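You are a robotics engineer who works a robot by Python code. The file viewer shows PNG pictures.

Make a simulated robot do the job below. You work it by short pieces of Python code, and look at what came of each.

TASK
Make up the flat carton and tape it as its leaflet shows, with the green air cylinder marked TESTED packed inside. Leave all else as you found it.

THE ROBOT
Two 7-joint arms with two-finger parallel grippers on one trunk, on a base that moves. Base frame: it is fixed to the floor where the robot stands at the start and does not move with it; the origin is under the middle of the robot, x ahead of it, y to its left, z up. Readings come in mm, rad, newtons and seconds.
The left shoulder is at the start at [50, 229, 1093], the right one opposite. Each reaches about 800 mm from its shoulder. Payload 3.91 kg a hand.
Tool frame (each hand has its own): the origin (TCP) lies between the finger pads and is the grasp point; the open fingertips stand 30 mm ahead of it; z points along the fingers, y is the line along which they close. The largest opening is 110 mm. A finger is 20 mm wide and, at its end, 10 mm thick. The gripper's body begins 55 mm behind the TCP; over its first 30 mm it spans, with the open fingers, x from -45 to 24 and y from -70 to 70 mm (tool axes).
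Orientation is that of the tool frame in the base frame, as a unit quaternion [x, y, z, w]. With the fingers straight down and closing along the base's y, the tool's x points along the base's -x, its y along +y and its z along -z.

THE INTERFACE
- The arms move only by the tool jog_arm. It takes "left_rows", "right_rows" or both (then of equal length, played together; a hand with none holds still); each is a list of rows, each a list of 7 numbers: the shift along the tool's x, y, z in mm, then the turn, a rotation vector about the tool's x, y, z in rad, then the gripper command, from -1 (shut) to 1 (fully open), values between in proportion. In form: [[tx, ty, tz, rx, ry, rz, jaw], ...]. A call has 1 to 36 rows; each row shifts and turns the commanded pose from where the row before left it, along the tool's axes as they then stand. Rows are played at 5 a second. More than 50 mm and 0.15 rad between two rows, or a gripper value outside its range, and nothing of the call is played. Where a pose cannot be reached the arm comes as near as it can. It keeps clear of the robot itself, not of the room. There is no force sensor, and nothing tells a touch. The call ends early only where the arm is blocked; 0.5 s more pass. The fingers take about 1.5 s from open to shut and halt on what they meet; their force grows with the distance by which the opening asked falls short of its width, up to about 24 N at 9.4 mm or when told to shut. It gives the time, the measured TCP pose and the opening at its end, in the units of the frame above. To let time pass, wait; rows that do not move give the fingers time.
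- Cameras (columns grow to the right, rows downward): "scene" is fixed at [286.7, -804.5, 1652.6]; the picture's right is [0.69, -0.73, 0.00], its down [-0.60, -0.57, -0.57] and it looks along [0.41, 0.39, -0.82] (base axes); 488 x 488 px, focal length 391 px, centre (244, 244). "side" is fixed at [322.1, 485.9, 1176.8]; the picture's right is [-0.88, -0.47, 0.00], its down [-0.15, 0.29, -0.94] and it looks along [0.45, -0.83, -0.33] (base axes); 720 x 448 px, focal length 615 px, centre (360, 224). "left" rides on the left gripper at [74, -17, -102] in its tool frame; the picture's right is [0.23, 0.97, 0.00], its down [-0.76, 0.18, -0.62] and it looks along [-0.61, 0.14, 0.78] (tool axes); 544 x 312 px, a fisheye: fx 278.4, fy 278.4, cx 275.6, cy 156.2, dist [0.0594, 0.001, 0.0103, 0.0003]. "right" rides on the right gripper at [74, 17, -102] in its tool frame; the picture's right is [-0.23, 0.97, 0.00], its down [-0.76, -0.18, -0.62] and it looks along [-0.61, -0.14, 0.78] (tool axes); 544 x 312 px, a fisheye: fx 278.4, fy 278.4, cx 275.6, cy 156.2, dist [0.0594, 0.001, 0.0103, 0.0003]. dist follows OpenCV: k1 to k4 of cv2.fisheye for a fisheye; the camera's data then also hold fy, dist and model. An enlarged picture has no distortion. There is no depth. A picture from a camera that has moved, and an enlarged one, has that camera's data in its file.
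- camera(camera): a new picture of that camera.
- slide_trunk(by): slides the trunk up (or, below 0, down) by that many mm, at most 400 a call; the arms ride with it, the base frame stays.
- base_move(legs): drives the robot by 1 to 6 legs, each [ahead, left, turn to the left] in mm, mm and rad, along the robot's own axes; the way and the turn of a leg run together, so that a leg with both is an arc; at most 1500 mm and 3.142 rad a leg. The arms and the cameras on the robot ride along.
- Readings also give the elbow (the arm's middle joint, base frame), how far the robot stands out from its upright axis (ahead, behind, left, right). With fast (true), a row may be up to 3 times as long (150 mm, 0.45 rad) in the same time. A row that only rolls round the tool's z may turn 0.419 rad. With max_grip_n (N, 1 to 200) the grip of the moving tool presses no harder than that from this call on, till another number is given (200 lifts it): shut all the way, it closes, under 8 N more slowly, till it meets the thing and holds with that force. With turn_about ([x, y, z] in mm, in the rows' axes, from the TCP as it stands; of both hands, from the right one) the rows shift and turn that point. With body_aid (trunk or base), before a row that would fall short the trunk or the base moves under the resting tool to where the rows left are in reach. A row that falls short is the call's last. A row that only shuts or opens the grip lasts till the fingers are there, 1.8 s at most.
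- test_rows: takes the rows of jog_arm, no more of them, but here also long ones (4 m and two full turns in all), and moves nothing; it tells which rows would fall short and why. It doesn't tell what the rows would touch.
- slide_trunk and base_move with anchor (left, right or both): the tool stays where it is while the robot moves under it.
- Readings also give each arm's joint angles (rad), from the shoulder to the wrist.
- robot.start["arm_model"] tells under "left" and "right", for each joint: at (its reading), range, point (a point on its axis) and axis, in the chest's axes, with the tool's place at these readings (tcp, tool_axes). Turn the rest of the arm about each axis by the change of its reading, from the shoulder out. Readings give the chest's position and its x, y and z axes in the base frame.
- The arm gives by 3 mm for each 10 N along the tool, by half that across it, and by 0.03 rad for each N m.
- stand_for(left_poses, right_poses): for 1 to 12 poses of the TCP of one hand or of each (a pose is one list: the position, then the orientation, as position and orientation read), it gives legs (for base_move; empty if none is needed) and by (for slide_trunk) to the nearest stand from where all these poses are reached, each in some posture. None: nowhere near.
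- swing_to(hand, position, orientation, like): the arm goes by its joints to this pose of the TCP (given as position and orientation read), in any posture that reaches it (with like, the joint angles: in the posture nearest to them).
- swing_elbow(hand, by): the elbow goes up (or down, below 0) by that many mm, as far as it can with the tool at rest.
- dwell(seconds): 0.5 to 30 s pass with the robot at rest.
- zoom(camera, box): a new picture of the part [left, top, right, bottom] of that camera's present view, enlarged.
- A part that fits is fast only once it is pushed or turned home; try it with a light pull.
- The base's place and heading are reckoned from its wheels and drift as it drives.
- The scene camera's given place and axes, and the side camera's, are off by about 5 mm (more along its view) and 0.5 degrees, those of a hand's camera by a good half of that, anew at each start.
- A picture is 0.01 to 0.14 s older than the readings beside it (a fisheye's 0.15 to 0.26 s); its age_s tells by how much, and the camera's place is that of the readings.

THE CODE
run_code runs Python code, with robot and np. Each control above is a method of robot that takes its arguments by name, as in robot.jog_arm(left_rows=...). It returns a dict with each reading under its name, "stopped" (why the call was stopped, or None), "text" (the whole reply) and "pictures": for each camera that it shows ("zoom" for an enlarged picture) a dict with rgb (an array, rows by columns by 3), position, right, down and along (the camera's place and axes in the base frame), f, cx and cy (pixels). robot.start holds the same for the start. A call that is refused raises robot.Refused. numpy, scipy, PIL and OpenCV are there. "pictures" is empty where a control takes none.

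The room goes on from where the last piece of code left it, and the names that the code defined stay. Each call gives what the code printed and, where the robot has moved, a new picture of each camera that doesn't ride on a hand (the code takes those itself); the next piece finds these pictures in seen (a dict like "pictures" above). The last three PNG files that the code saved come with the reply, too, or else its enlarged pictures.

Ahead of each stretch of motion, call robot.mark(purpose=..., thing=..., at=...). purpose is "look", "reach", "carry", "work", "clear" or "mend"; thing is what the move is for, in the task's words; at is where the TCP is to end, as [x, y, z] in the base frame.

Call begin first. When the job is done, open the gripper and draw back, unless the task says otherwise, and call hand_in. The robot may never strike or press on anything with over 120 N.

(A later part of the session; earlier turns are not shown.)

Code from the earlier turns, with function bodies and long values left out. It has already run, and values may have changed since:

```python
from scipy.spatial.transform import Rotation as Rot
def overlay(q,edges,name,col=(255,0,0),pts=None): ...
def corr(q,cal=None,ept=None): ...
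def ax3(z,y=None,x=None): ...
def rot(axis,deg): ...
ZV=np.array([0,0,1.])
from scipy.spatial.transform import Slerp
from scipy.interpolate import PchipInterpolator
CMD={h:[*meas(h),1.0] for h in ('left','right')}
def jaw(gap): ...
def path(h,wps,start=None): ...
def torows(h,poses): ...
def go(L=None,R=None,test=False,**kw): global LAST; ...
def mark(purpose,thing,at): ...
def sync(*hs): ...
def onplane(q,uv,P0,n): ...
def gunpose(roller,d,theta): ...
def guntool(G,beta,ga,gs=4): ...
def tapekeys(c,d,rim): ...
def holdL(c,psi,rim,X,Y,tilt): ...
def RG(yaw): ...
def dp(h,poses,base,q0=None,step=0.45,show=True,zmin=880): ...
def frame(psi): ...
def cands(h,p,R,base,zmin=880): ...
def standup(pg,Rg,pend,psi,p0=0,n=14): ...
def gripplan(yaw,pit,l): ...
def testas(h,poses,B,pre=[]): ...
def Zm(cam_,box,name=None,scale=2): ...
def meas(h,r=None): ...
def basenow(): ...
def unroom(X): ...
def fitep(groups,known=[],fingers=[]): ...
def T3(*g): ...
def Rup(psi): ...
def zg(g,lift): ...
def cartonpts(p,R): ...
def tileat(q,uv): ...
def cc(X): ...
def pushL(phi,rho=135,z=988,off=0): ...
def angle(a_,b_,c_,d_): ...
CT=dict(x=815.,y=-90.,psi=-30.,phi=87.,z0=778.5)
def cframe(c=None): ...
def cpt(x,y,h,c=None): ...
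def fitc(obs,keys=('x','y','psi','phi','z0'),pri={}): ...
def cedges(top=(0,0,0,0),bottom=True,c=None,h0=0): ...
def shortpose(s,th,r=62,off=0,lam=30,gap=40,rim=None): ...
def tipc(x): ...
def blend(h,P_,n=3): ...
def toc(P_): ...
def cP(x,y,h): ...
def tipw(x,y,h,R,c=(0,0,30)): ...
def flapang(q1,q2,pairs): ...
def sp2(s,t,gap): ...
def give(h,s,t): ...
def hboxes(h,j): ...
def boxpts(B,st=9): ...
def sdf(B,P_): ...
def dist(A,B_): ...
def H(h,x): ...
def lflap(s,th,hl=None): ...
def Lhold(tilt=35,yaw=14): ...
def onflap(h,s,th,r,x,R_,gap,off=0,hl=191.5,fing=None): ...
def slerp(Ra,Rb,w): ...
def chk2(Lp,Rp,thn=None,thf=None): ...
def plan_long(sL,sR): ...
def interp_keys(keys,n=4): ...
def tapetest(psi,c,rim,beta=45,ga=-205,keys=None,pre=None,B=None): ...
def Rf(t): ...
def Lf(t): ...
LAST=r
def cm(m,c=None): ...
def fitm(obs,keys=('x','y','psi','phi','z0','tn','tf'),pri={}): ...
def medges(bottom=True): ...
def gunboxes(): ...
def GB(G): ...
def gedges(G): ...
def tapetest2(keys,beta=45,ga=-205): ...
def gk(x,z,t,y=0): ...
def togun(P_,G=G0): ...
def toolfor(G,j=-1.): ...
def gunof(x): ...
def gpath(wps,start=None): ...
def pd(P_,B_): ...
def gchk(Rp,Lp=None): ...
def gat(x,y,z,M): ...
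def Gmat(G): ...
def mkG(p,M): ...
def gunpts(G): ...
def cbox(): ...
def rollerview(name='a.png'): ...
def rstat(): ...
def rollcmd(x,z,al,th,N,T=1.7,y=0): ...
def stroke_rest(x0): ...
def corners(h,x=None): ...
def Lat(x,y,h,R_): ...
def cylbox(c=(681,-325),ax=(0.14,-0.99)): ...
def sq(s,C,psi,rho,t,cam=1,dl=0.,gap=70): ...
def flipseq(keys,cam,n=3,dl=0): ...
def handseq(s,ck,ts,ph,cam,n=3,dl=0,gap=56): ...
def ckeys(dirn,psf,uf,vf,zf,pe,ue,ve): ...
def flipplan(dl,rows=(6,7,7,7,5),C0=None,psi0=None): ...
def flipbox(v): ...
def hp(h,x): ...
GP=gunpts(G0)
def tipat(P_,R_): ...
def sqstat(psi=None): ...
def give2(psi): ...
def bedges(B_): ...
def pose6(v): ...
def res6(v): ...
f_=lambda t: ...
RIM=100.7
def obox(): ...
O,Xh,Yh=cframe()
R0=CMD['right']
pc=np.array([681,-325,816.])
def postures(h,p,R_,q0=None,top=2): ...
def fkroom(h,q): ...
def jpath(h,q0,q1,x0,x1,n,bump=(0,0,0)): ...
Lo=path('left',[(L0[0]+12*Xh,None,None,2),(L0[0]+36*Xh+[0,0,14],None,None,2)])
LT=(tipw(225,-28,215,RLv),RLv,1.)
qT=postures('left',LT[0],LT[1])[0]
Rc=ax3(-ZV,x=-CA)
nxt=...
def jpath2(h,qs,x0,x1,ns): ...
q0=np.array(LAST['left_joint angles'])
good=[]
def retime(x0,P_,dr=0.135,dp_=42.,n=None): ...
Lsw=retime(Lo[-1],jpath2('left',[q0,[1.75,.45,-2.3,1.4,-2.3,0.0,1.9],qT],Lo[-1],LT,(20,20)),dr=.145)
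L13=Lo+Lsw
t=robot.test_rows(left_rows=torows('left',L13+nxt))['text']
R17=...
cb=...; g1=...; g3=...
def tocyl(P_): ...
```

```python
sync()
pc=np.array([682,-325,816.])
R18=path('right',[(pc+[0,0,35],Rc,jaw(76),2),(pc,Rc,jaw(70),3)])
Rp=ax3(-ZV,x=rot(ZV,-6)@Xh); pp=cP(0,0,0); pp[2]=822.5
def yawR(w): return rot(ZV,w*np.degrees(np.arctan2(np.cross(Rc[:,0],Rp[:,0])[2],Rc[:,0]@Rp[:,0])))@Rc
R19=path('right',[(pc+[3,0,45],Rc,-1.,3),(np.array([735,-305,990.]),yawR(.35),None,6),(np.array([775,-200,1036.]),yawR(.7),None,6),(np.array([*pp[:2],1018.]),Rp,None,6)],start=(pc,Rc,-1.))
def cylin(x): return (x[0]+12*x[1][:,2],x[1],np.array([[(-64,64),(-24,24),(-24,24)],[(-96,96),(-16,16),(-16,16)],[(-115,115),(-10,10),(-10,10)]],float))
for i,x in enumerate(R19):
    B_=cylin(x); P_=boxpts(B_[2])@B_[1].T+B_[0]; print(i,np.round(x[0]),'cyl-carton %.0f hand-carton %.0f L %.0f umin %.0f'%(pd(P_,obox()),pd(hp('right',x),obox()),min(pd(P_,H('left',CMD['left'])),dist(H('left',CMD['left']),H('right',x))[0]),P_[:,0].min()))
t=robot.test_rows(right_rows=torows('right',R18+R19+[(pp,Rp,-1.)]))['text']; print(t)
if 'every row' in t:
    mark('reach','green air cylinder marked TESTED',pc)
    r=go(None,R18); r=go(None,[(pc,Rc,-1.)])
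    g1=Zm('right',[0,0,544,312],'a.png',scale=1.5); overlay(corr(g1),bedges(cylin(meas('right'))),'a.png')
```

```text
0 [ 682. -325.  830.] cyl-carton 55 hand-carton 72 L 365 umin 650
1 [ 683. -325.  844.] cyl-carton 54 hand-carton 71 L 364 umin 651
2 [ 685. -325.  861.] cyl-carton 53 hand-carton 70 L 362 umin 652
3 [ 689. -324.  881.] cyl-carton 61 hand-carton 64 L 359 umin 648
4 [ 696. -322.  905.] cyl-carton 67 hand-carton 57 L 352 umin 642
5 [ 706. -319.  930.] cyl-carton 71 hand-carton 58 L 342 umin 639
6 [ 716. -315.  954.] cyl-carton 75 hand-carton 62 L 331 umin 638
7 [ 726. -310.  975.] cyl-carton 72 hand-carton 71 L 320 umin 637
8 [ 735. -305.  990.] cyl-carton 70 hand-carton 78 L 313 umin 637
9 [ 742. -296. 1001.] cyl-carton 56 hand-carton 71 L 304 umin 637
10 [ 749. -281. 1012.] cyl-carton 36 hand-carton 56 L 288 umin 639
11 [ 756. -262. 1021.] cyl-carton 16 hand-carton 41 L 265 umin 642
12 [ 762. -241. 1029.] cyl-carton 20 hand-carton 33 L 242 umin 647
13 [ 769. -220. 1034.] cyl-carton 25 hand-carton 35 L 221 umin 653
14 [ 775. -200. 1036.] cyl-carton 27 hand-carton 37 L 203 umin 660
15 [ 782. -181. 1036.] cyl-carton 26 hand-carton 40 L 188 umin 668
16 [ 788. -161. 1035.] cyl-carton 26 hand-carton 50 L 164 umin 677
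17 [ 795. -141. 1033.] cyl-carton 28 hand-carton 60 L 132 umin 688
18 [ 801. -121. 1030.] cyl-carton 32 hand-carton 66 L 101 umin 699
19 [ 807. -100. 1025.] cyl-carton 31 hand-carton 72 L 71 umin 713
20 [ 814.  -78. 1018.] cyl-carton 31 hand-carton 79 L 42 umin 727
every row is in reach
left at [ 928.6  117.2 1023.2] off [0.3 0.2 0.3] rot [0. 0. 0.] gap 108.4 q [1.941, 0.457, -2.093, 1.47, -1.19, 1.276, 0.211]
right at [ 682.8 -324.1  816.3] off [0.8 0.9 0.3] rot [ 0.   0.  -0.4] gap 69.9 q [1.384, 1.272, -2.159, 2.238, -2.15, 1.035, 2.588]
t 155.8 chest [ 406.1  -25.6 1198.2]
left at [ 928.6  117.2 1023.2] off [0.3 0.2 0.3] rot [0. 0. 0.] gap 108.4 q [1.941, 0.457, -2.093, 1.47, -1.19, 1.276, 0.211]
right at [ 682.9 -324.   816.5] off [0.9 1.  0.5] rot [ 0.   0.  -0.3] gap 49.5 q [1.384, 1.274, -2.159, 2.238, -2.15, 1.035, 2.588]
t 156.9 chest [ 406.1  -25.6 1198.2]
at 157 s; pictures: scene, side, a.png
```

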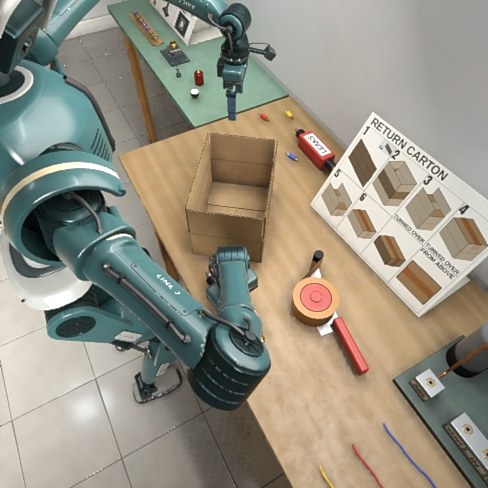

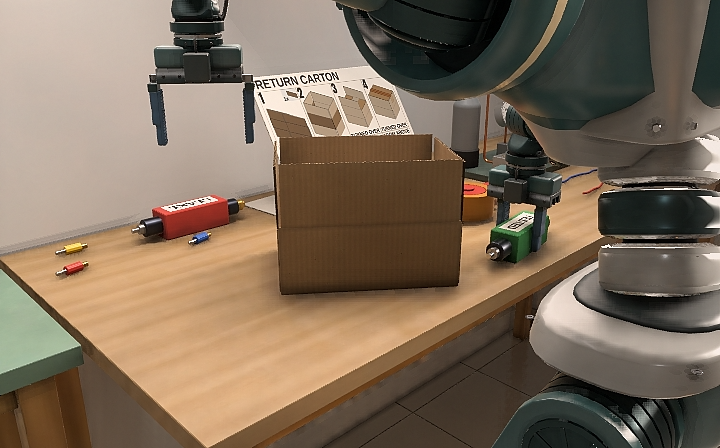

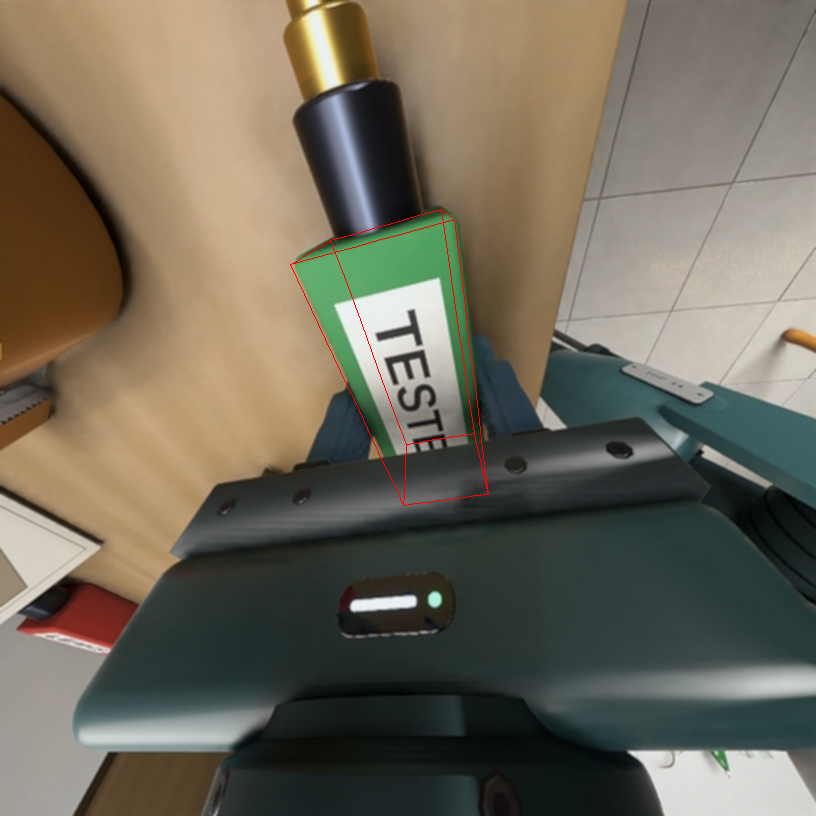

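```python
R19=path('right',[(pc+[3,0,50],Rc,-1.,3),(np.array([735,-305,1000.]),yawR(.35),None,6),(np.array([775,-200,1042.]),yawR(.7),None,6),(np.array([*pp[:2],1015.]),Rp,None,6)])
mark('carry','green air cylinder marked TESTED',pp)
r=go(None,R19)
x=meas('right'); B_=cylin(x); EC=bedges(B_)+bedges((B_[0],B_[1],B_[2][2:]))
g1=Zm('right',[0,0,544,312],'a.png',scale=1.5); overlay(corr(g1),EC+cedges(bottom=False,h0=-87.3),'a.png')
g2=Zm('left',[272,0,544,200],'b.png',scale=1.5); overlay(corr(g2),EC+cedges(bottom=False,h0=-87.3),'b.png')
g3=Zm('side',[240,60,540,320],'c.png',scale=2); overlay(corr(g3),EC+cedges(bottom=False,h0=-87.3),'c.png')
```

```text
left at [ 928.8  117.1 1023.1] off [0.4 0.  0.2] rot [0. 0. 0.] gap 108.4 q [1.937, 0.457, -2.094, 1.47, -1.192, 1.272, 0.211]
right at [ 813.7  -78.8 1014.2] off [ 0.1 -0.6 -0.8] rot [-0.  -0.2 -0.4] gap 49.5 q [1.703, 0.443, -1.712, 1.864, -1.482, 1.456, 0.613]
t 161.6 chest [ 407.8  -25.3 1201.4]
at 162 s; pictures: scene, side, a.png, b.png, c.png
```

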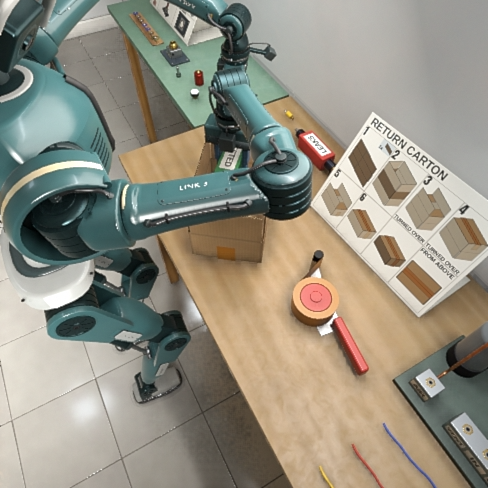

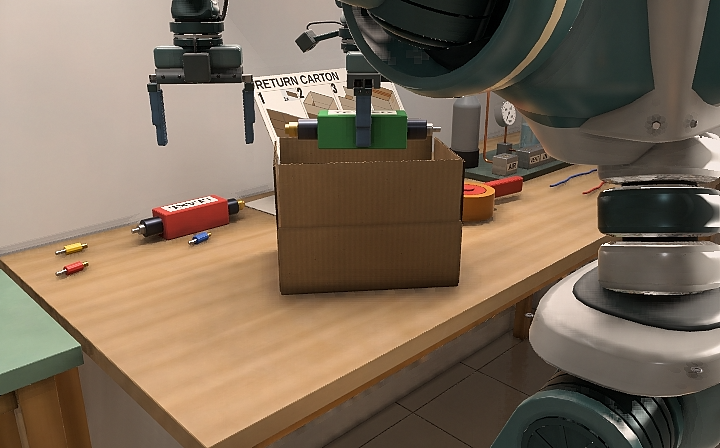

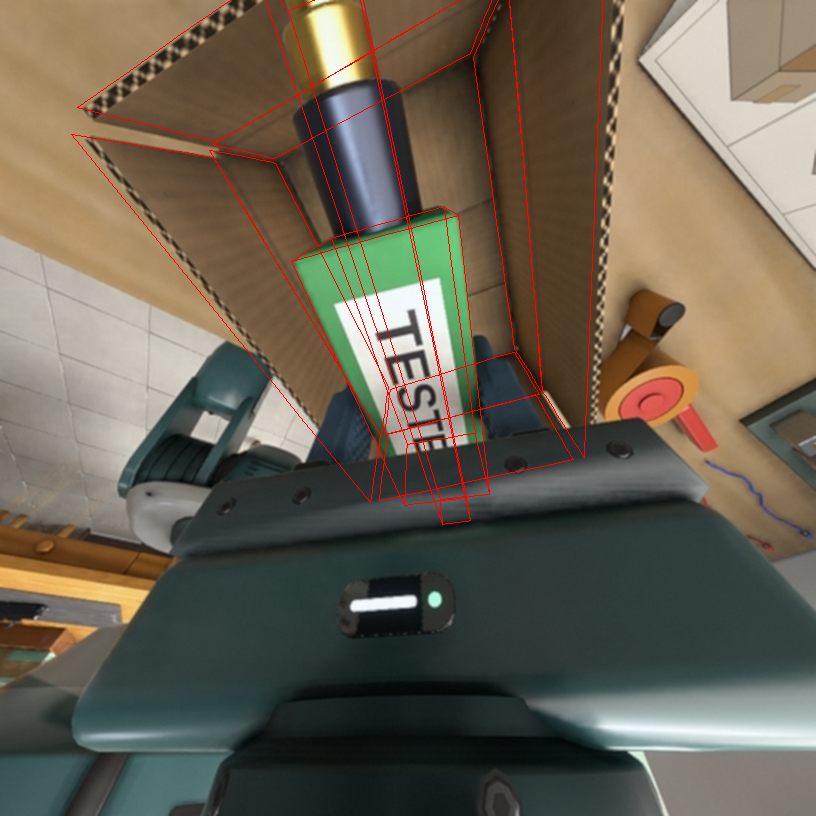

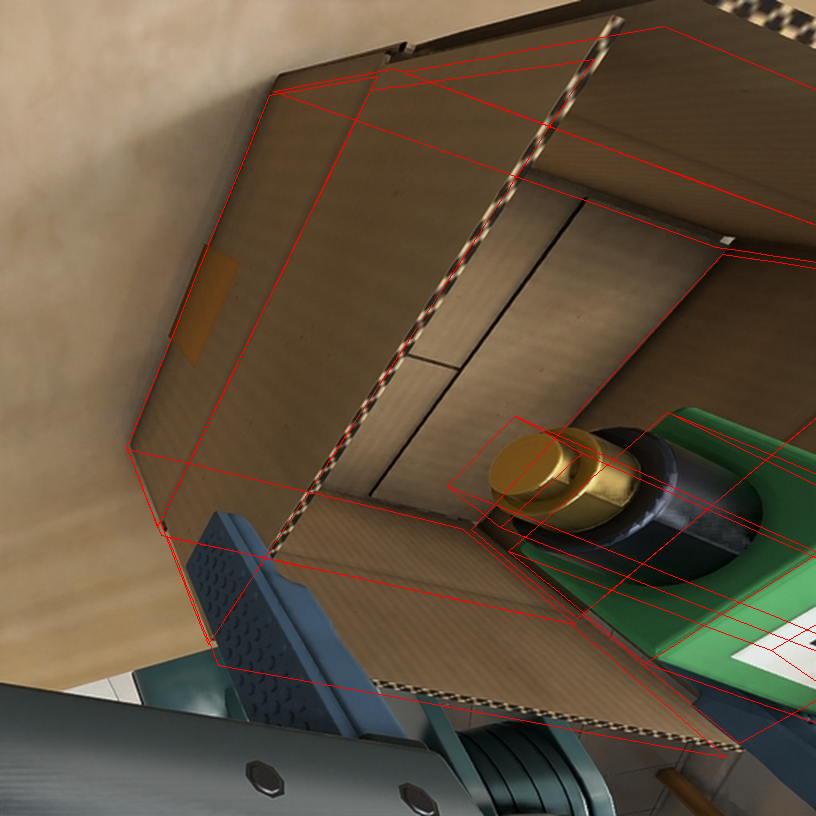

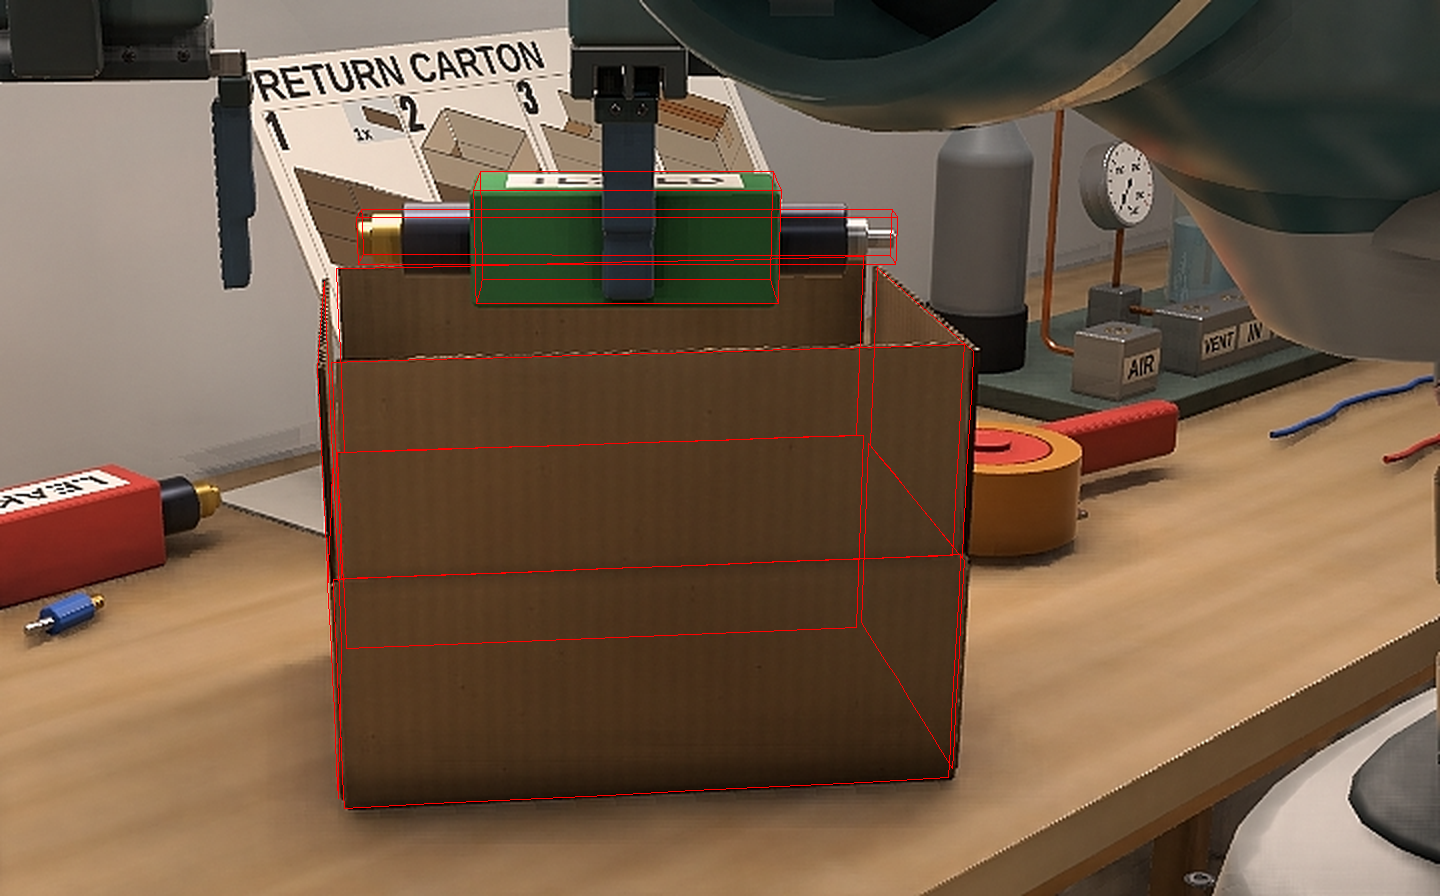

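```python
CT['x']+=3*Yh[0]; CT['y']+=3*Yh[1]; O,Xh,Yh=cframe()
pp=cP(0,0,0); pp[2]=823.
R20=path('right',[(pp+[0,0,150],Rp,-1.,2),(pp+[0,0,25],Rp,None,4),(pp+[0,0,5],Rp,None,2),(pp,Rp,None,1)])
r=go(None,R20); d=meas('right')[0]-pp; print(d)
if not r.get('stopped') and abs(d[2])<3.5:
    if d[2]<0.3: r=go(None,[(pp-[0,0,1.5],Rp,-1.)])
    mark('clear','green air cylinder marked TESTED',pp)
    r=go(None,[(CMD['right'][0],Rp,jaw(72))])
g1=Zm('right',[0,0,544,200],'a.png',scale=1.5); overlay(corr(g1),bedges(cylin(meas('right')))+cedges(bottom=False,h0=-87.3),'a.png')
g3=Zm('side',[240,60,540,320],'c.png',scale=2); overlay(corr(g3),cedges(bottom=False,h0=-87.3),'c.png')
```

```text
left at [ 928.6  117.3 1023.2] off [0.2 0.3 0.3] rot [0. 0. 0.] gap 108.4 q [1.944, 0.457, -2.091, 1.468, -1.187, 1.281, 0.209]
right at [817.6 -79.9 823.8] off [1.6 0.1 0.8] rot [ 0.   0.  -0.5] gap 49.5 q [1.389, 0.356, -1.939, 1.669, -1.799, 1.164, 0.599]
t 163.6 chest [ 406.3  -26.2 1196.4]
[1.6 0.1 0.8]
left at [ 928.6  117.2 1023. ] off [0.3 0.2 0.1] rot [0. 0. 0.] gap 108.4 q [1.944, 0.457, -2.091, 1.468, -1.187, 1.281, 0.209]
right at [817.7 -79.8 821.6] off [ 1.6  0.2 -1.4] rot [-0.2 -0.1 -0.2] gap 71.6 q [1.386, 0.354, -1.941, 1.662, -1.799, 1.164, 0.59]
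t 164.1 chest [ 406.3  -26.3 1196.3]
at 164 s; pictures: scene, side, a.png, c.png
```

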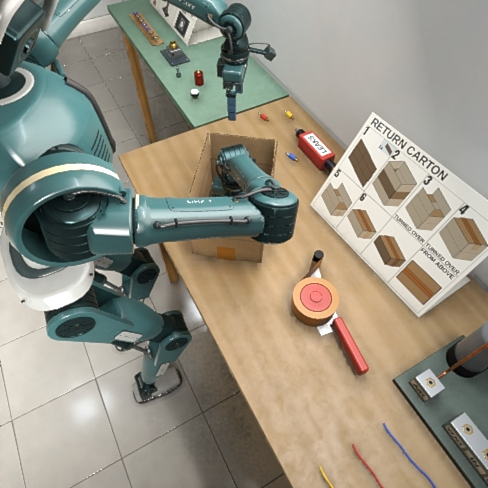

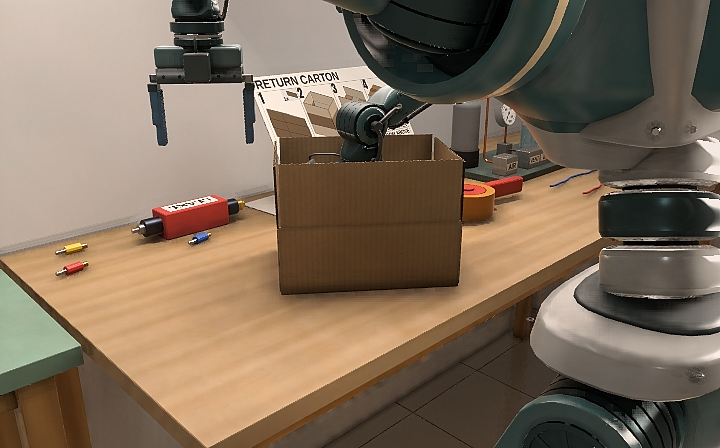

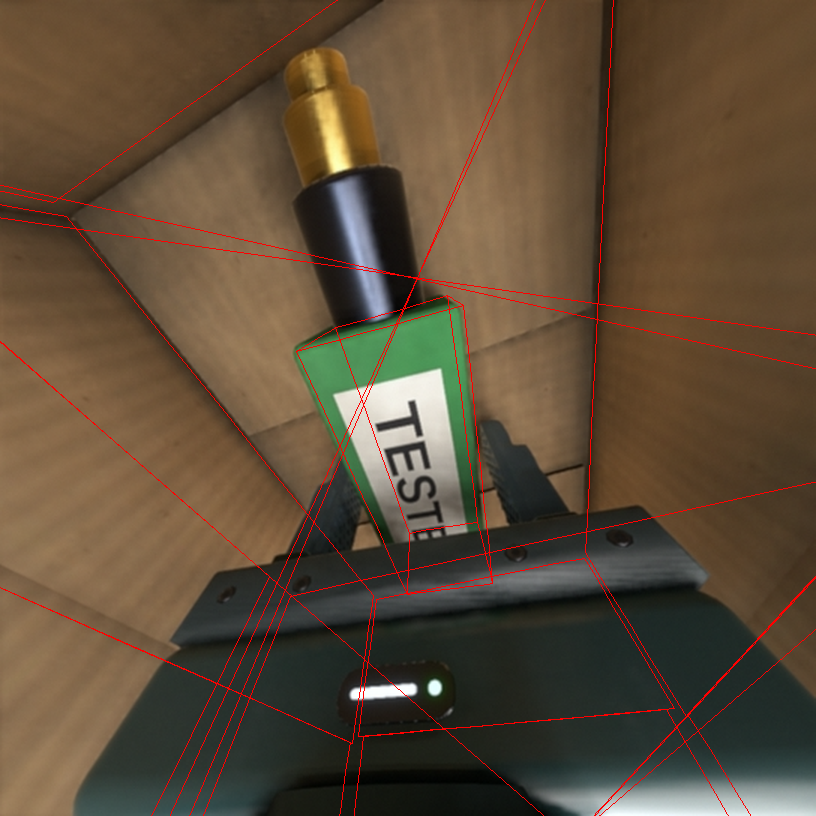

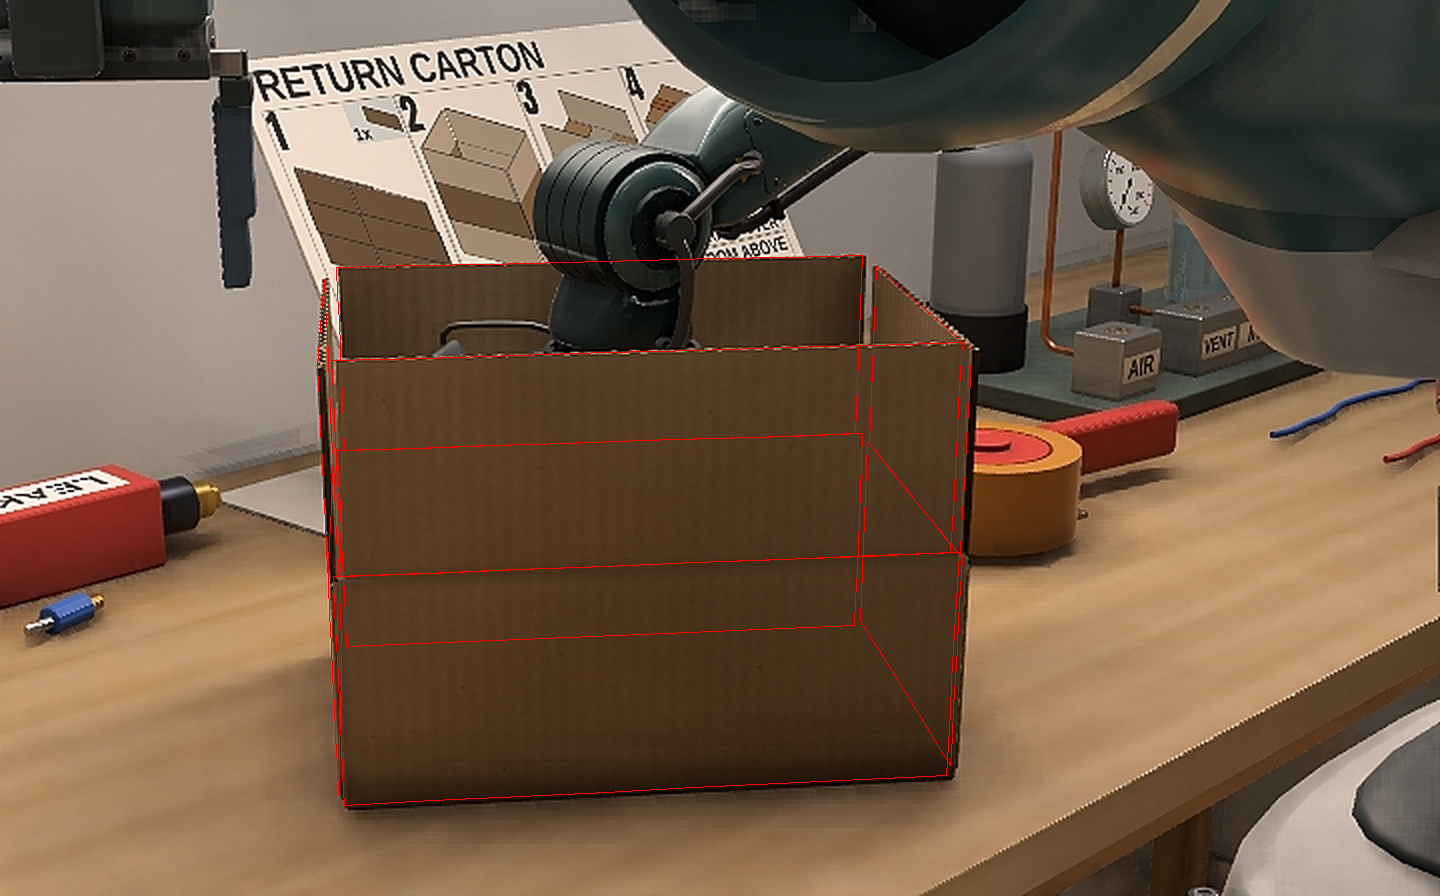

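```python
sync(); RLv=Lhold(0,0); RR35=shortpose(-1,0,lam=35)[1]; YL=-30
def Lshort(th,r,off=0):
    t=np.radians(th); x=131.75-r*np.sin(t)+(1.5+off)*np.cos(t); h=RIM+r*np.cos(t)+(1.5+off)*np.sin(t)
    return tipw(x-54.2-(8 if th>90 else 0),YL,h,RLv),RLv,1.
def Rshort(th,r,off=0):
    p,R_,j=shortpose(-1,th,r=r,off=off,lam=35,gap=16); return p+8*Yh,R_,j
def sflap(s,th):
    t=np.radians(th); al=-s*Xh*np.sin(t)+ZV*np.cos(t); return (cP(s*131.75,0,RIM),np.stack([Yh,al,np.cross(Yh,al)],1),np.array([[(-85,85),(0,88.5),(-1.5,1.5)]],float))
R0=CMD['right']; Ru=ax3(-ZV,x=Xh)
R21=path('right',[(R0[0]+[0,0,45],None,None,2),(tipw(-8,0,160,slerp(R0[1],Ru,.8)),slerp(R0[1],Ru,.8),jaw(55),3),(tipw(-60,5,214,slerp(Ru,RR35,.3)),slerp(Ru,RR35,.3),jaw(30),3),(tipw(-148,8,213,slerp(Ru,RR35,.8)),slerp(Ru,RR35,.8),jaw(16),3),(tipw(-163,8,190,RR35),RR35,None,2),(*Rshort(0,62,14),1)])
L14=path('left',[(None,None,None,6),(tipw(160,YL,213,RLv),None,None,3),(tipw(98,YL,208,RLv),None,None,3),(*Lshort(0,62,14),2)])
ths=(0,7,18,32,47,62,75,85,91)
L15=[Lshort(t,np.interp(t,[0,45,91],[62,65,77.5])) for t in ths[:-1]]+[(tipw(0,YL,RIM+1.5-2.5,RLv),RLv,1.)]
R22=[Rshort(t,np.interp(t,[0,45,96],[62,58,42])) for t in (0,8,21,37,55,72,86,94,96)]
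tl_=[0]*14+list(ths); tr_=[0]*14+[0,8,21,37,55,72,86,94,96]
def lflap(s,th,hl=None):
    O,X,Y=cframe(); t=np.radians(th); al=-s*Y*np.sin(t)+ZV*np.cos(t)
    R_=np.stack([X,al,np.cross(X,al)],1); return (cP(0,s*90.75,CT['hr']),R_,np.array([[(-126,126),(0,89.5),(-1.5,1.5)]],float))
for i,(l,r_) in enumerate(zip(L14+L15,R21+R22)):
    print(i,np.round(tipc(l)),np.round(tipc(r_)),'LR %.0f'%dist(H('left',l),H('right',r_))[0],'L: long %.0f left %.0f right %.0f'%(min(dist(lflap(s,0),H('left',l))[0] for s in(1,-1)),dist(sflap(1,tl_[i]),H('left',l))[0],dist(sflap(-1,tr_[i]),H('left',l))[0]),'R: long %.0f left %.0f right %.0f'%(min(dist(lflap(s,0),H('right',r_))[0] for s in(1,-1)),dist(sflap(1,tl_[i]),H('right',r_))[0],dist(sflap(-1,tr_[i]),H('right',r_))[0]))
r=go(L14+L15,R21+R22,test=True)
```

```text
0 [225. -32. 214.] [ 1.  1. 33.] LR 67 L: long 62 left 36 right 289 R: long 14 left 27 right 82
1 [225. -32. 214.] [ 1.  1. 57.] LR 62 L: long 62 left 36 right 289 R: long 14 left 27 right 83
2 [225. -32. 214.] [-0.  1. 91.] LR 56 L: long 62 left 36 right 289 R: long 16 left 34 right 82
3 [225. -32. 214.] [ -3.   1. 129.] LR 58 L: long 62 left 36 right 289 R: long 32 left 65 right 84
4 [225. -32. 214.] [ -8.   0. 160.] LR 58 L: long 62 left 36 right 289 R: long 45 left 96 right 95
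5 [225. -32. 214.] [-18.   1. 184.] LR 76 L: long 62 left 36 right 289 R: long 53 left 130 right 99
6 [213. -31. 214.] [-37.   3. 205.] LR 91 L: long 57 left 28 right 277 R: long 58 left 158 right 84
7 [186. -31. 213.] [-60.   5. 214.] LR 95 L: long 53 left 24 right 251 R: long 62 left 182 right 65
8 [160. -30. 213.] [-90.   6. 214.] LR 112 L: long 53 left 35 right 226 R: long 63 left 212 right 38
9 [135. -30. 212.] [-125.    8.  214.] LR 138 L: long 53 left 55 right 202 R: long 64 left 248 right 21
10 [111. -30. 211.] [-148.    8.  213.] LR 152 L: long 52 left 39 right 178 R: long 69 left 271 right 28
11 [ 98. -30. 208.] [-159.    8.  205.] LR 159 L: long 52 left 27 right 164 R: long 70 left 281 right 27
12 [ 94. -30. 192.] [-163.    8.  190.] LR 169 L: long 49 left 16 right 157 R: long 70 left 285 right 23
13 [ 93. -30. 163.] [-155.    8.  163.] LR 160 L: long 45 left 15 right 152 R: long 67 left 278 right 14
14 [ 79. -30. 163.] [-141.    8.  163.] LR 132 L: long 45 left 1 right 138 R: long 61 left 264 right 2
15 [ 71. -30. 163.] [-132.    8.  163.] LR 115 L: long 45 left 1 right 118 R: long 58 left 244 right 2
16 [ 59. -30. 161.] [-117.    8.  159.] LR 88 L: long 45 left 1 right 87 R: long 55 left 212 right 2
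17 [ 45. -30. 156.] [-100.    8.  150.] LR 57 L: long 45 left 2 right 53 R: long 39 left 176 right 2
18 [ 31. -30. 146.] [-88.   8. 133.] LR 31 L: long 43 left 2 right 24 R: long 23 left 147 right 0
19 [ 17. -30. 135.] [-86.   8. 120.] LR 17 L: long 31 left 2 right 5 R: long 18 left 132 right 1
20 [  7. -30. 121.] [-87.   8. 110.] LR 10 L: long 20 left 1 right 13 R: long 18 left 125 right 1
21 [  2. -30. 109.] [-89.   8. 106.] LR 11 L: long 13 left 0 right 12 R: long 17 left 124 right 0
22 [  0. -30. 100.] [-89.   8. 104.] LR 15 L: long 12 left -1 right 5 R: long 16 left 125 right 1
left_rows 23 max step 29.6 0.004
right_rows 23 max step 38.4 0.102
right hand would fall short: row 11, 12, 13 (row 11: joint 4 at its end (1 is at the shoulder); short by 18.0 mm and 0.07 rad; another posture of the arm reaches the last pose; with body_aid the robot looks for a place from which the rows are in reach)
at 164 s; pictures: scene, side
```

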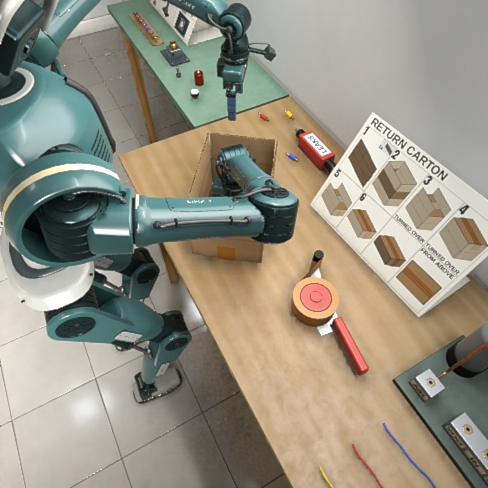

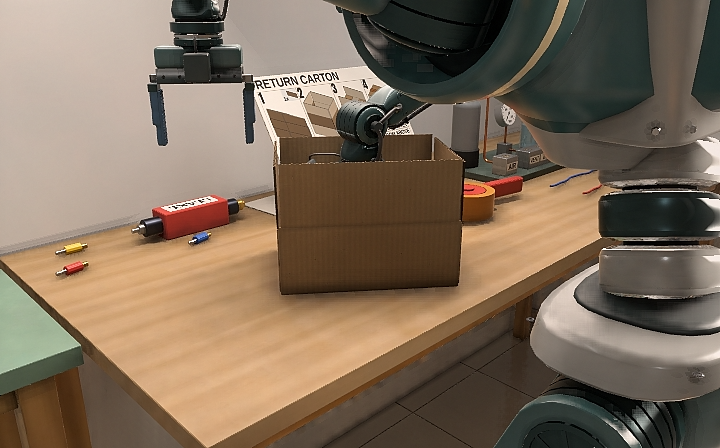

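```python
def RRl_(lam,lean): return rot(np.cross(ZV,Yh),lean)@shortpose(-1,0,lam=lam)[1]
print('body dir',-RRl_(20,20)[:,2]@np.stack([Xh,Yh,ZV],1))
def Rshort(th,r,off=0,gap=6):
    R_=RRl_(np.interp(th,[0,70],[20,36]),np.interp(th,[0,20,70],[18,16,0])); t=np.radians(th); al=Xh*np.sin(t)+ZV*np.cos(t); n=-Xh*np.cos(t)+ZV*np.sin(t)
    g=gap/2; C_=np.array([[a_,b_,0] for a_ in(-10,10) for b_ in(-g-10,g+10)],float)@R_.T
    return cP(-131.75,10,RIM)+r*al+(1.5+off-(C_@n).min())*n-30*R_[:,2],R_,jaw(gap)
Ra=RRl_(20,18)
R21=path('right',[(R0[0]+[0,0,45],None,None,2),(tipw(-8,0,160,slerp(R0[1],Ru,.8)),slerp(R0[1],Ru,.8),jaw(55),3),(tipw(-60,5,214,slerp(Ru,Ra,.4)),slerp(Ru,Ra,.4),jaw(30),3),(tipw(-146,10,213,Ra),Ra,jaw(10),3),(tipw(-162,10,190,Ra),Ra,jaw(6),2),(*Rshort(0,62,14),1)])
thr=(0,9,23,40,59,76,89,95,96)
R22=[Rshort(t,np.interp(t,[0,40,96],[62,54,36])) for t in thr]
tr_=[0]*14+list(thr)
for i,(l,r_) in enumerate(zip(L14+L15,R21+R22)):
    if i>=9: print(i,np.round(tipc(l)),np.round(tipc(r_)),'LR %.0f'%dist(H('left',l),H('right',r_))[0],'L-right %.0f'%dist(sflap(-1,tr_[i]),H('left',l))[0],'R: long %.0f right %.0f'%(min(dist(lflap(s,0),H('right',r_))[0] for s in(1,-1)),dist(sflap(-1,tr_[i]),H('right',r_))[0]))
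r=go(L14+L15,R21+R22,test=True)
```

```text
body dir [-0.3  0.3  0.9]
9 [135. -30. 212.] [-124.   10.  214.] LR 129 L-right 202 R: long 64 right 18
10 [111. -30. 211.] [-146.   10.  213.] LR 140 L-right 178 R: long 67 right 22
11 [ 98. -30. 208.] [-157.   10.  205.] LR 138 L-right 164 R: long 68 right 21
12 [ 94. -30. 192.] [-162.   10.  190.] LR 139 L-right 157 R: long 65 right 19
13 [ 93. -30. 163.] [-157.   10.  163.] LR 133 L-right 152 R: long 50 right 14
14 [ 79. -30. 163.] [-143.   10.  163.] LR 108 L-right 138 R: long 41 right 0
15 [ 71. -30. 163.] [-133.   10.  162.] LR 97 L-right 117 R: long 38 right 0
16 [ 59. -30. 161.] [-118.   10.  157.] LR 80 L-right 85 R: long 31 right 0
17 [ 45. -30. 156.] [-102.   10.  146.] LR 55 L-right 51 R: long 22 right 0
18 [ 31. -30. 146.] [-92.  10. 128.] LR 36 L-right 21 R: long 14 right 0
19 [ 17. -30. 135.] [-92.  10. 116.] LR 25 L-right 11 R: long 16 right 1
20 [  7. -30. 121.] [-94.  10. 109.] LR 18 L-right 17 R: long 16 right 3
21 [  2. -30. 109.] [-95.  10. 106.] LR 17 L-right 13 R: long 16 right 2
22 [  0. -30. 100.] [-95.  10. 105.] LR 21 L-right 5 R: long 16 right 2
left_rows 23 max step 29.6 0.004
right_rows 23 max step 38.4 0.13
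every row is in reach
at 164 s; pictures: scene, side
```

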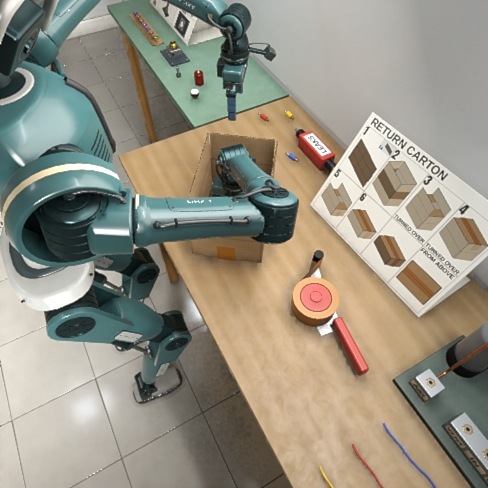

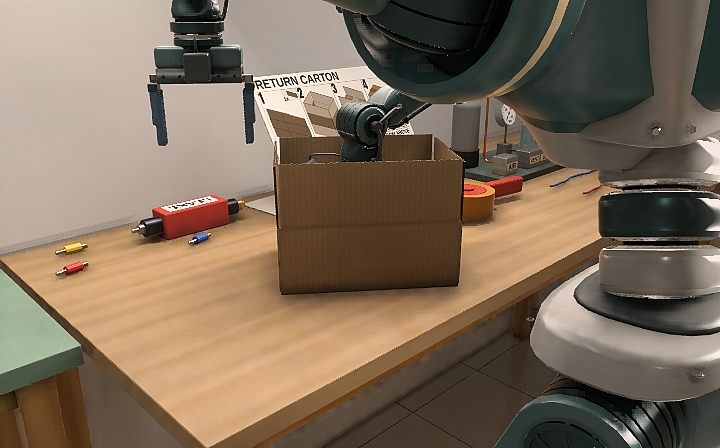

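```python
mark('reach','carton short flaps',R21[-1][0])
r=go(L14,R21)
if not r.get('stopped'):
    mark('work','carton short flaps',L15[-1][0])
    r=go(L15,R22)
EB=cedges(top=(91,93,0,0),bottom=False,h0=-87.3)
g1=Zm('left',[0,0,544,312],'a.png',scale=1.5); overlay(corr(g1),EB,'a.png')
g2=Zm('right',[0,0,544,250],'b.png',scale=1.5); overlay(corr(g2),EB,'b.png')
g3=Zm('side',[240,60,540,320],'c.png',scale=2); overlay(corr(g3),EB,'c.png')
```

```text
left at [849.9  11.4 971.7] off [ 0.6 -0.6 -0.1] rot [0.2 0.1 0.1] gap 108.4 q [1.902, 0.257, -2.103, 1.681, -1.267, 1.117, 0.604]
right at [ 729.6 -223.6  969. ] off [ 0.9 -0.1  0.3] rot [-0.1  0.4  0. ] gap 5.9 q [1.454, 1.306, -1.686, 2.299, -1.445, 1.054, 0.056]
t 167.6 chest [ 406.7  -25.7 1199.5]
left at [793.2 -62.  912.3] off [ 0.9 -0.4  3.5] rot [ 0.4 -0.2  0.1] gap 108.4 q [1.819, 0.007, -2.145, 1.674, -1.347, 1.0, 0.867]
right at [ 755.5 -174.7  910.4] off [0.5 0.6 1.9] rot [ 0.4 -0.5  0. ] gap 5.6 q [1.251, 1.176, -1.805, 2.384, -2.389, 0.737, 0.564]
t 169.8 chest [ 406.1  -25.  1197.5]
at 170 s; pictures: scene, side, a.png, b.png, c.png
```

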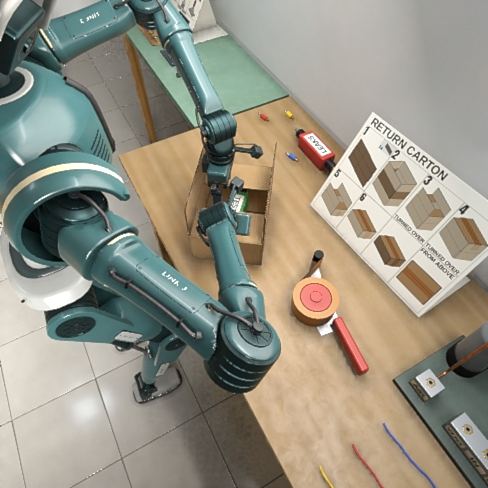

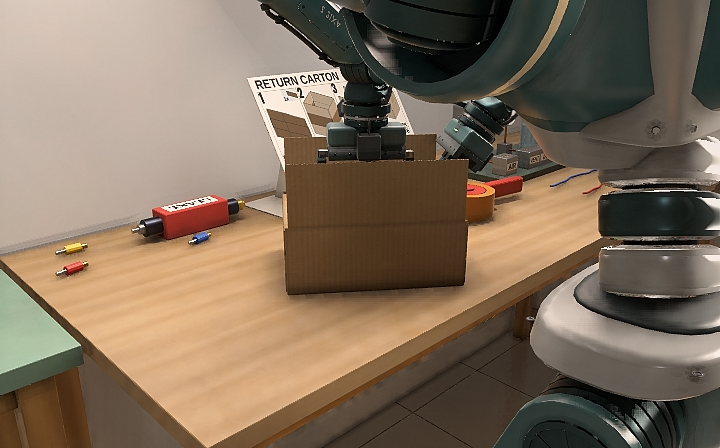

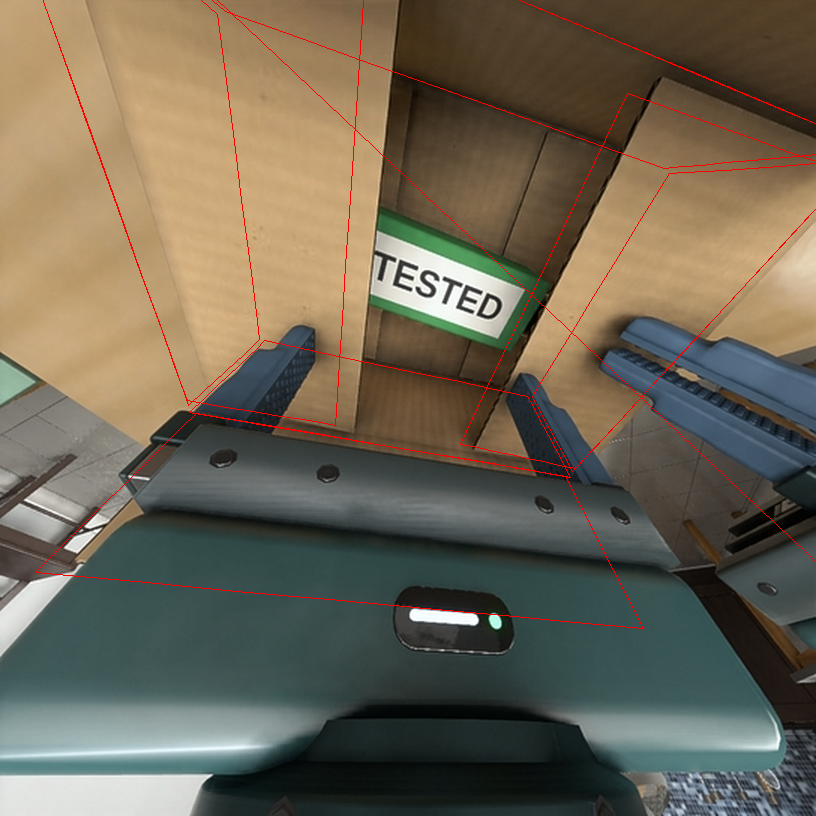

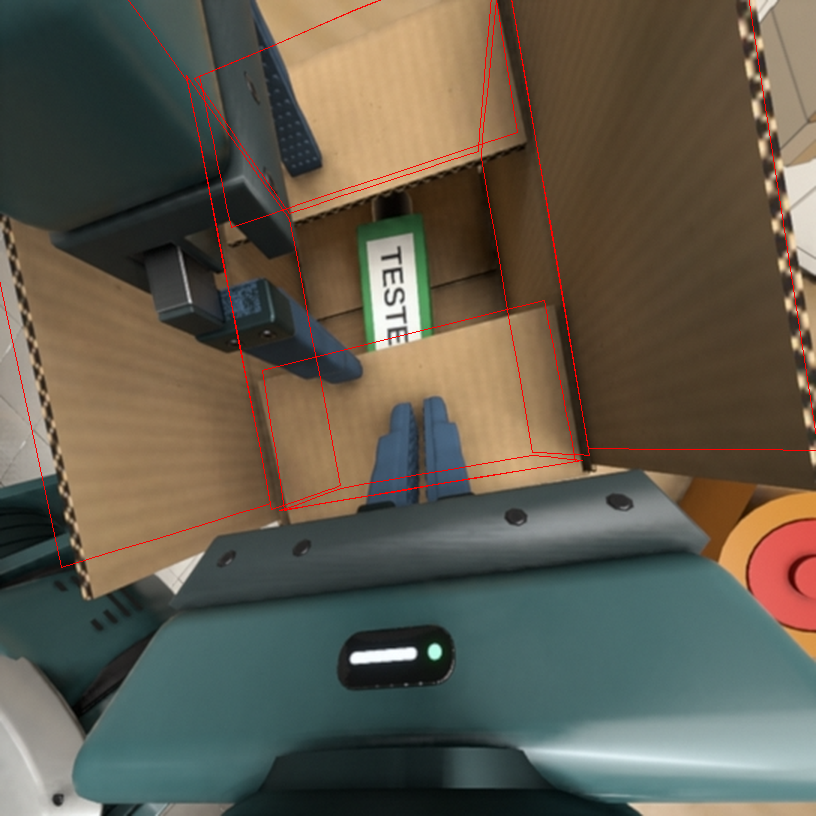

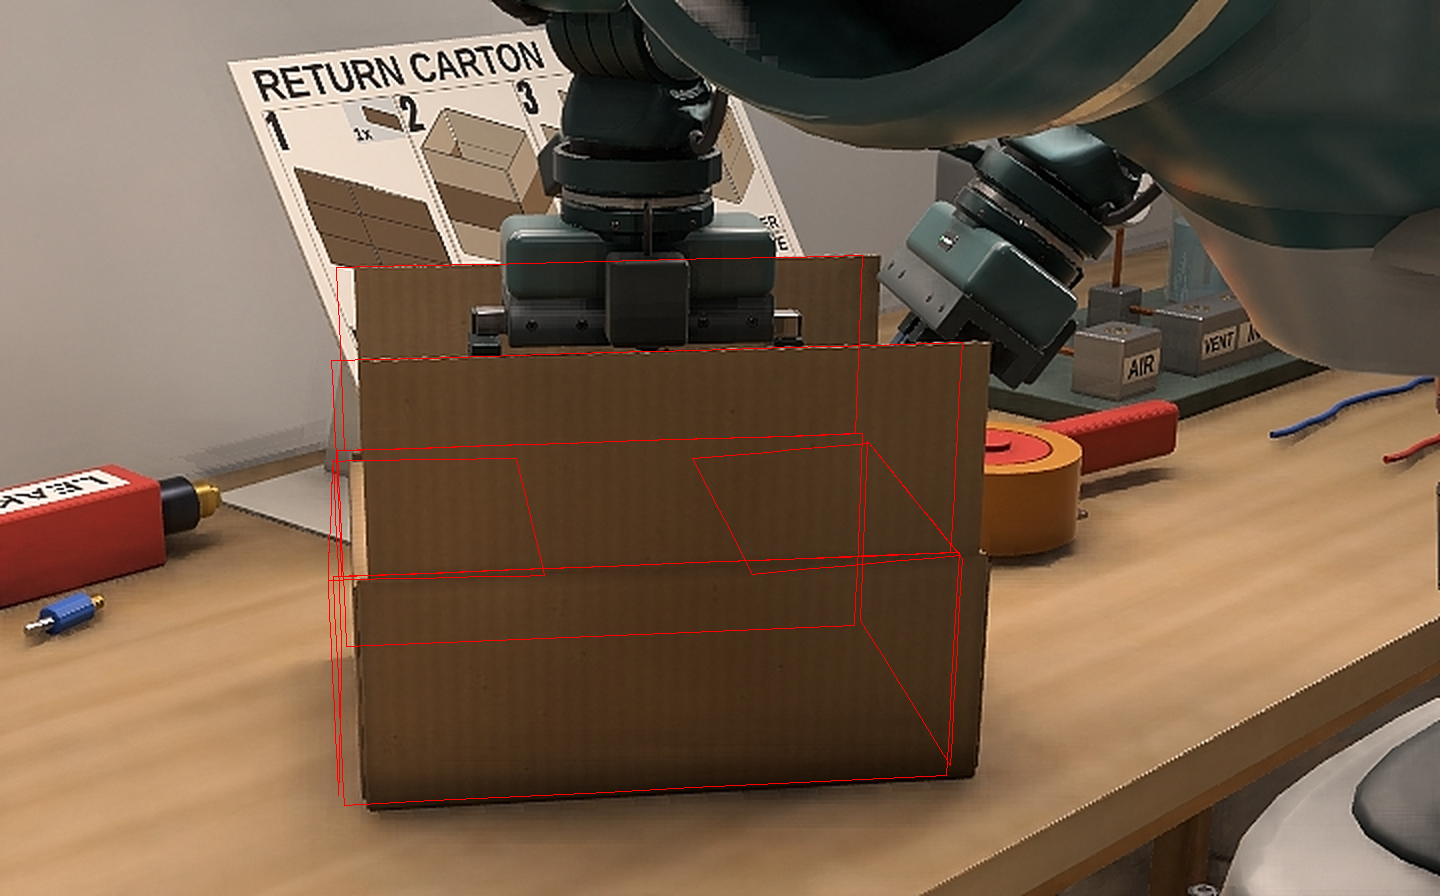

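```python
obs=[(g3,(369,808),(129.5,-92,2.2)),(g3,(976,777),(-129.5,-92,2.2)),(g3,(358,580),(129.5,-92,104.2)),(g3,(989,554),(-129.5,-92,104.2)),(g3,(360,360),('n',126,89.5)),(g3,(990,343),('n',-126,89.5)),(g3,(355,268),('f',126,89.5)),(g3,(880,255),('f',-126,89.5)),
(g2,(87,598),('n',-126,89.5)),(g2,(589,469),(-129.5,90,104.2)),(g2,(524,145),(42,85,103)),(g2,(555,306),(-42,85,99)),(g1,(661,77),(-42,85,99)),(g1,(471,448),(-42,-85,99)),(g1,(355,432),(42,-85,103))]
fitm(obs,keys=('x','y','psi','z0','tn','tf'),pri={'tn':(0,2),'tf':(0,2),'z0':(779.3,.5)})
O,Xh,Yh=cframe()
for h in('left','right'): print(h,tipc(meas(h)),tipc(CMD[h]))
RLv=Lhold(0,0); Lc=CMD['left']; tl=tipc(Lc)
L16=path('left',[(tipw(2,-29,tl[2]-3,RLv),RLv,None,3)])
def Rf(t,off=0):
    R_=RRl_(np.interp(t,[0,90],[30,36]),np.interp(t,[0,90],[8,12]))
    return onflap('right',1,t,np.interp(t,[0,45,90],[63,60,48]),np.interp(t,[0,40,90],[-72,-78,-98]),R_,4,off=off+np.interp(t,[0,25],[2,0]),hl=CT['hr'])
R0=CMD['right']; Rb_=Rf(0)[1]
R23=path('right',[(None,None,None,1),(tipw(-98,14,135,R0[1]),None,None,2),(tipw(-104,30,200,slerp(R0[1],Rb_,.5)),slerp(R0[1],Rb_,.5),jaw(4),2),(tipw(-92,72,219,Rb_),Rb_,None,2),(tipw(-78,122,212,Rb_),None,None,2),(tipw(-73,130,190,Rb_),None,None,1),(*Rf(0,16),1)])
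tf=(-5,2,11,22,35,49,62,74,83,88,90)
R24=[Rf(t) for t in tf]; tf_=[0]*len(R23)+[max(0,t) for t in tf]
for i,r_ in enumerate(R23+R24):
    l=L16[min(i,2)]; print(i,np.round(tipc(r_)),'LR %.0f'%dist(H('left',l),H('right',r_))[0],'L-far %.0f R-far %.0f'%(dist(lflap(1,tf_[i]),H('left',l))[0],dist(lflap(1,tf_[i]),H('right',r_))[0]),'R-gun %.0f'%pd(GP,H('right',r_)))
r=go(L16,R23+R24,test=True)
```

```text
{'x': 812.1, 'y': -89.1, 'psi': -37.0, 'phi': 90.0, 'z0': 778.4, 'tn': 1.3, 'tf': 1.2, 'hr': 104.2} res [ 0.5 -0.8 -3.1 -1.9  0.9 -0.8 -2.8 -1.2 -0.1  0.4 -2.  -0.7 -0.1  0.4 -1.1  0.  -0.4  1.8  6.   0.8  1.9 -1.3 -0.8  2.7 -2.1  5.2  2.8 -1.7 -1.4
 -1.6  0.7  0.6 -1.9]
left [ 10.5 -31.4 103.9] [ 10.1 -32.3 100.5]
right [-84.5   6.6 108. ] [-85.5   6.5 105.9]
0 [-86.   6. 106.] LR 20 L-far 29 R-far 18 R-gun 163
1 [-90.   9. 115.] LR 21 L-far 28 R-far 18 R-gun 166
2 [-98.  14. 135.] LR 26 L-far 27 R-far 25 R-gun 176
3 [-102.   20.  169.] LR 34 L-far 27 R-far 50 R-gun 198
4 [-104.   30.  200.] LR 33 L-far 27 R-far 47 R-gun 218
5 [-100.   48.  213.] LR 44 L-far 27 R-far 33 R-gun 217
6 [-92.  72. 219.] LR 64 L-far 27 R-far 20 R-gun 208
7 [-85. 100. 217.] LR 68 L-far 27 R-far 19 R-gun 191
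8 [-78. 122. 212.] LR 75 L-far 27 R-far 23 R-gun 175
9 [-73. 130. 190.] LR 78 L-far 27 R-far 25 R-gun 153
10 [-72. 123. 167.] LR 74 L-far 27 R-far 16 R-gun 139
11 [-72. 112. 166.] LR 66 L-far 27 R-far 5 R-gun 145
12 [-72. 105. 168.] LR 62 L-far 25 R-far 1 R-gun 152
13 [-74.  94. 168.] LR 57 L-far 23 R-far 1 R-gun 159
14 [-75.  81. 167.] LR 49 L-far 28 R-far 1 R-gun 168
15 [-77.  67. 162.] LR 41 L-far 37 R-far 3 R-gun 171
16 [-82.  54. 152.] LR 39 L-far 34 R-far 2 R-gun 163
17 [-87.  47. 139.] LR 45 L-far 26 R-far 3 R-gun 152
18 [-92.  43. 126.] LR 49 L-far 19 R-far 0 R-gun 140
19 [-95.  42. 118.] LR 50 L-far 20 R-far 2 R-gun 131
20 [-97.  43. 115.] LR 51 L-far 20 R-far 3 R-gun 127
21 [-98.  43. 114.] LR 52 L-far 20 R-far 2 R-gun 126
left_rows 22 max step 3.1 0.004
right_rows 22 max step 35.1 0.044
every row is in reach
at 170 s; pictures: scene, side
```

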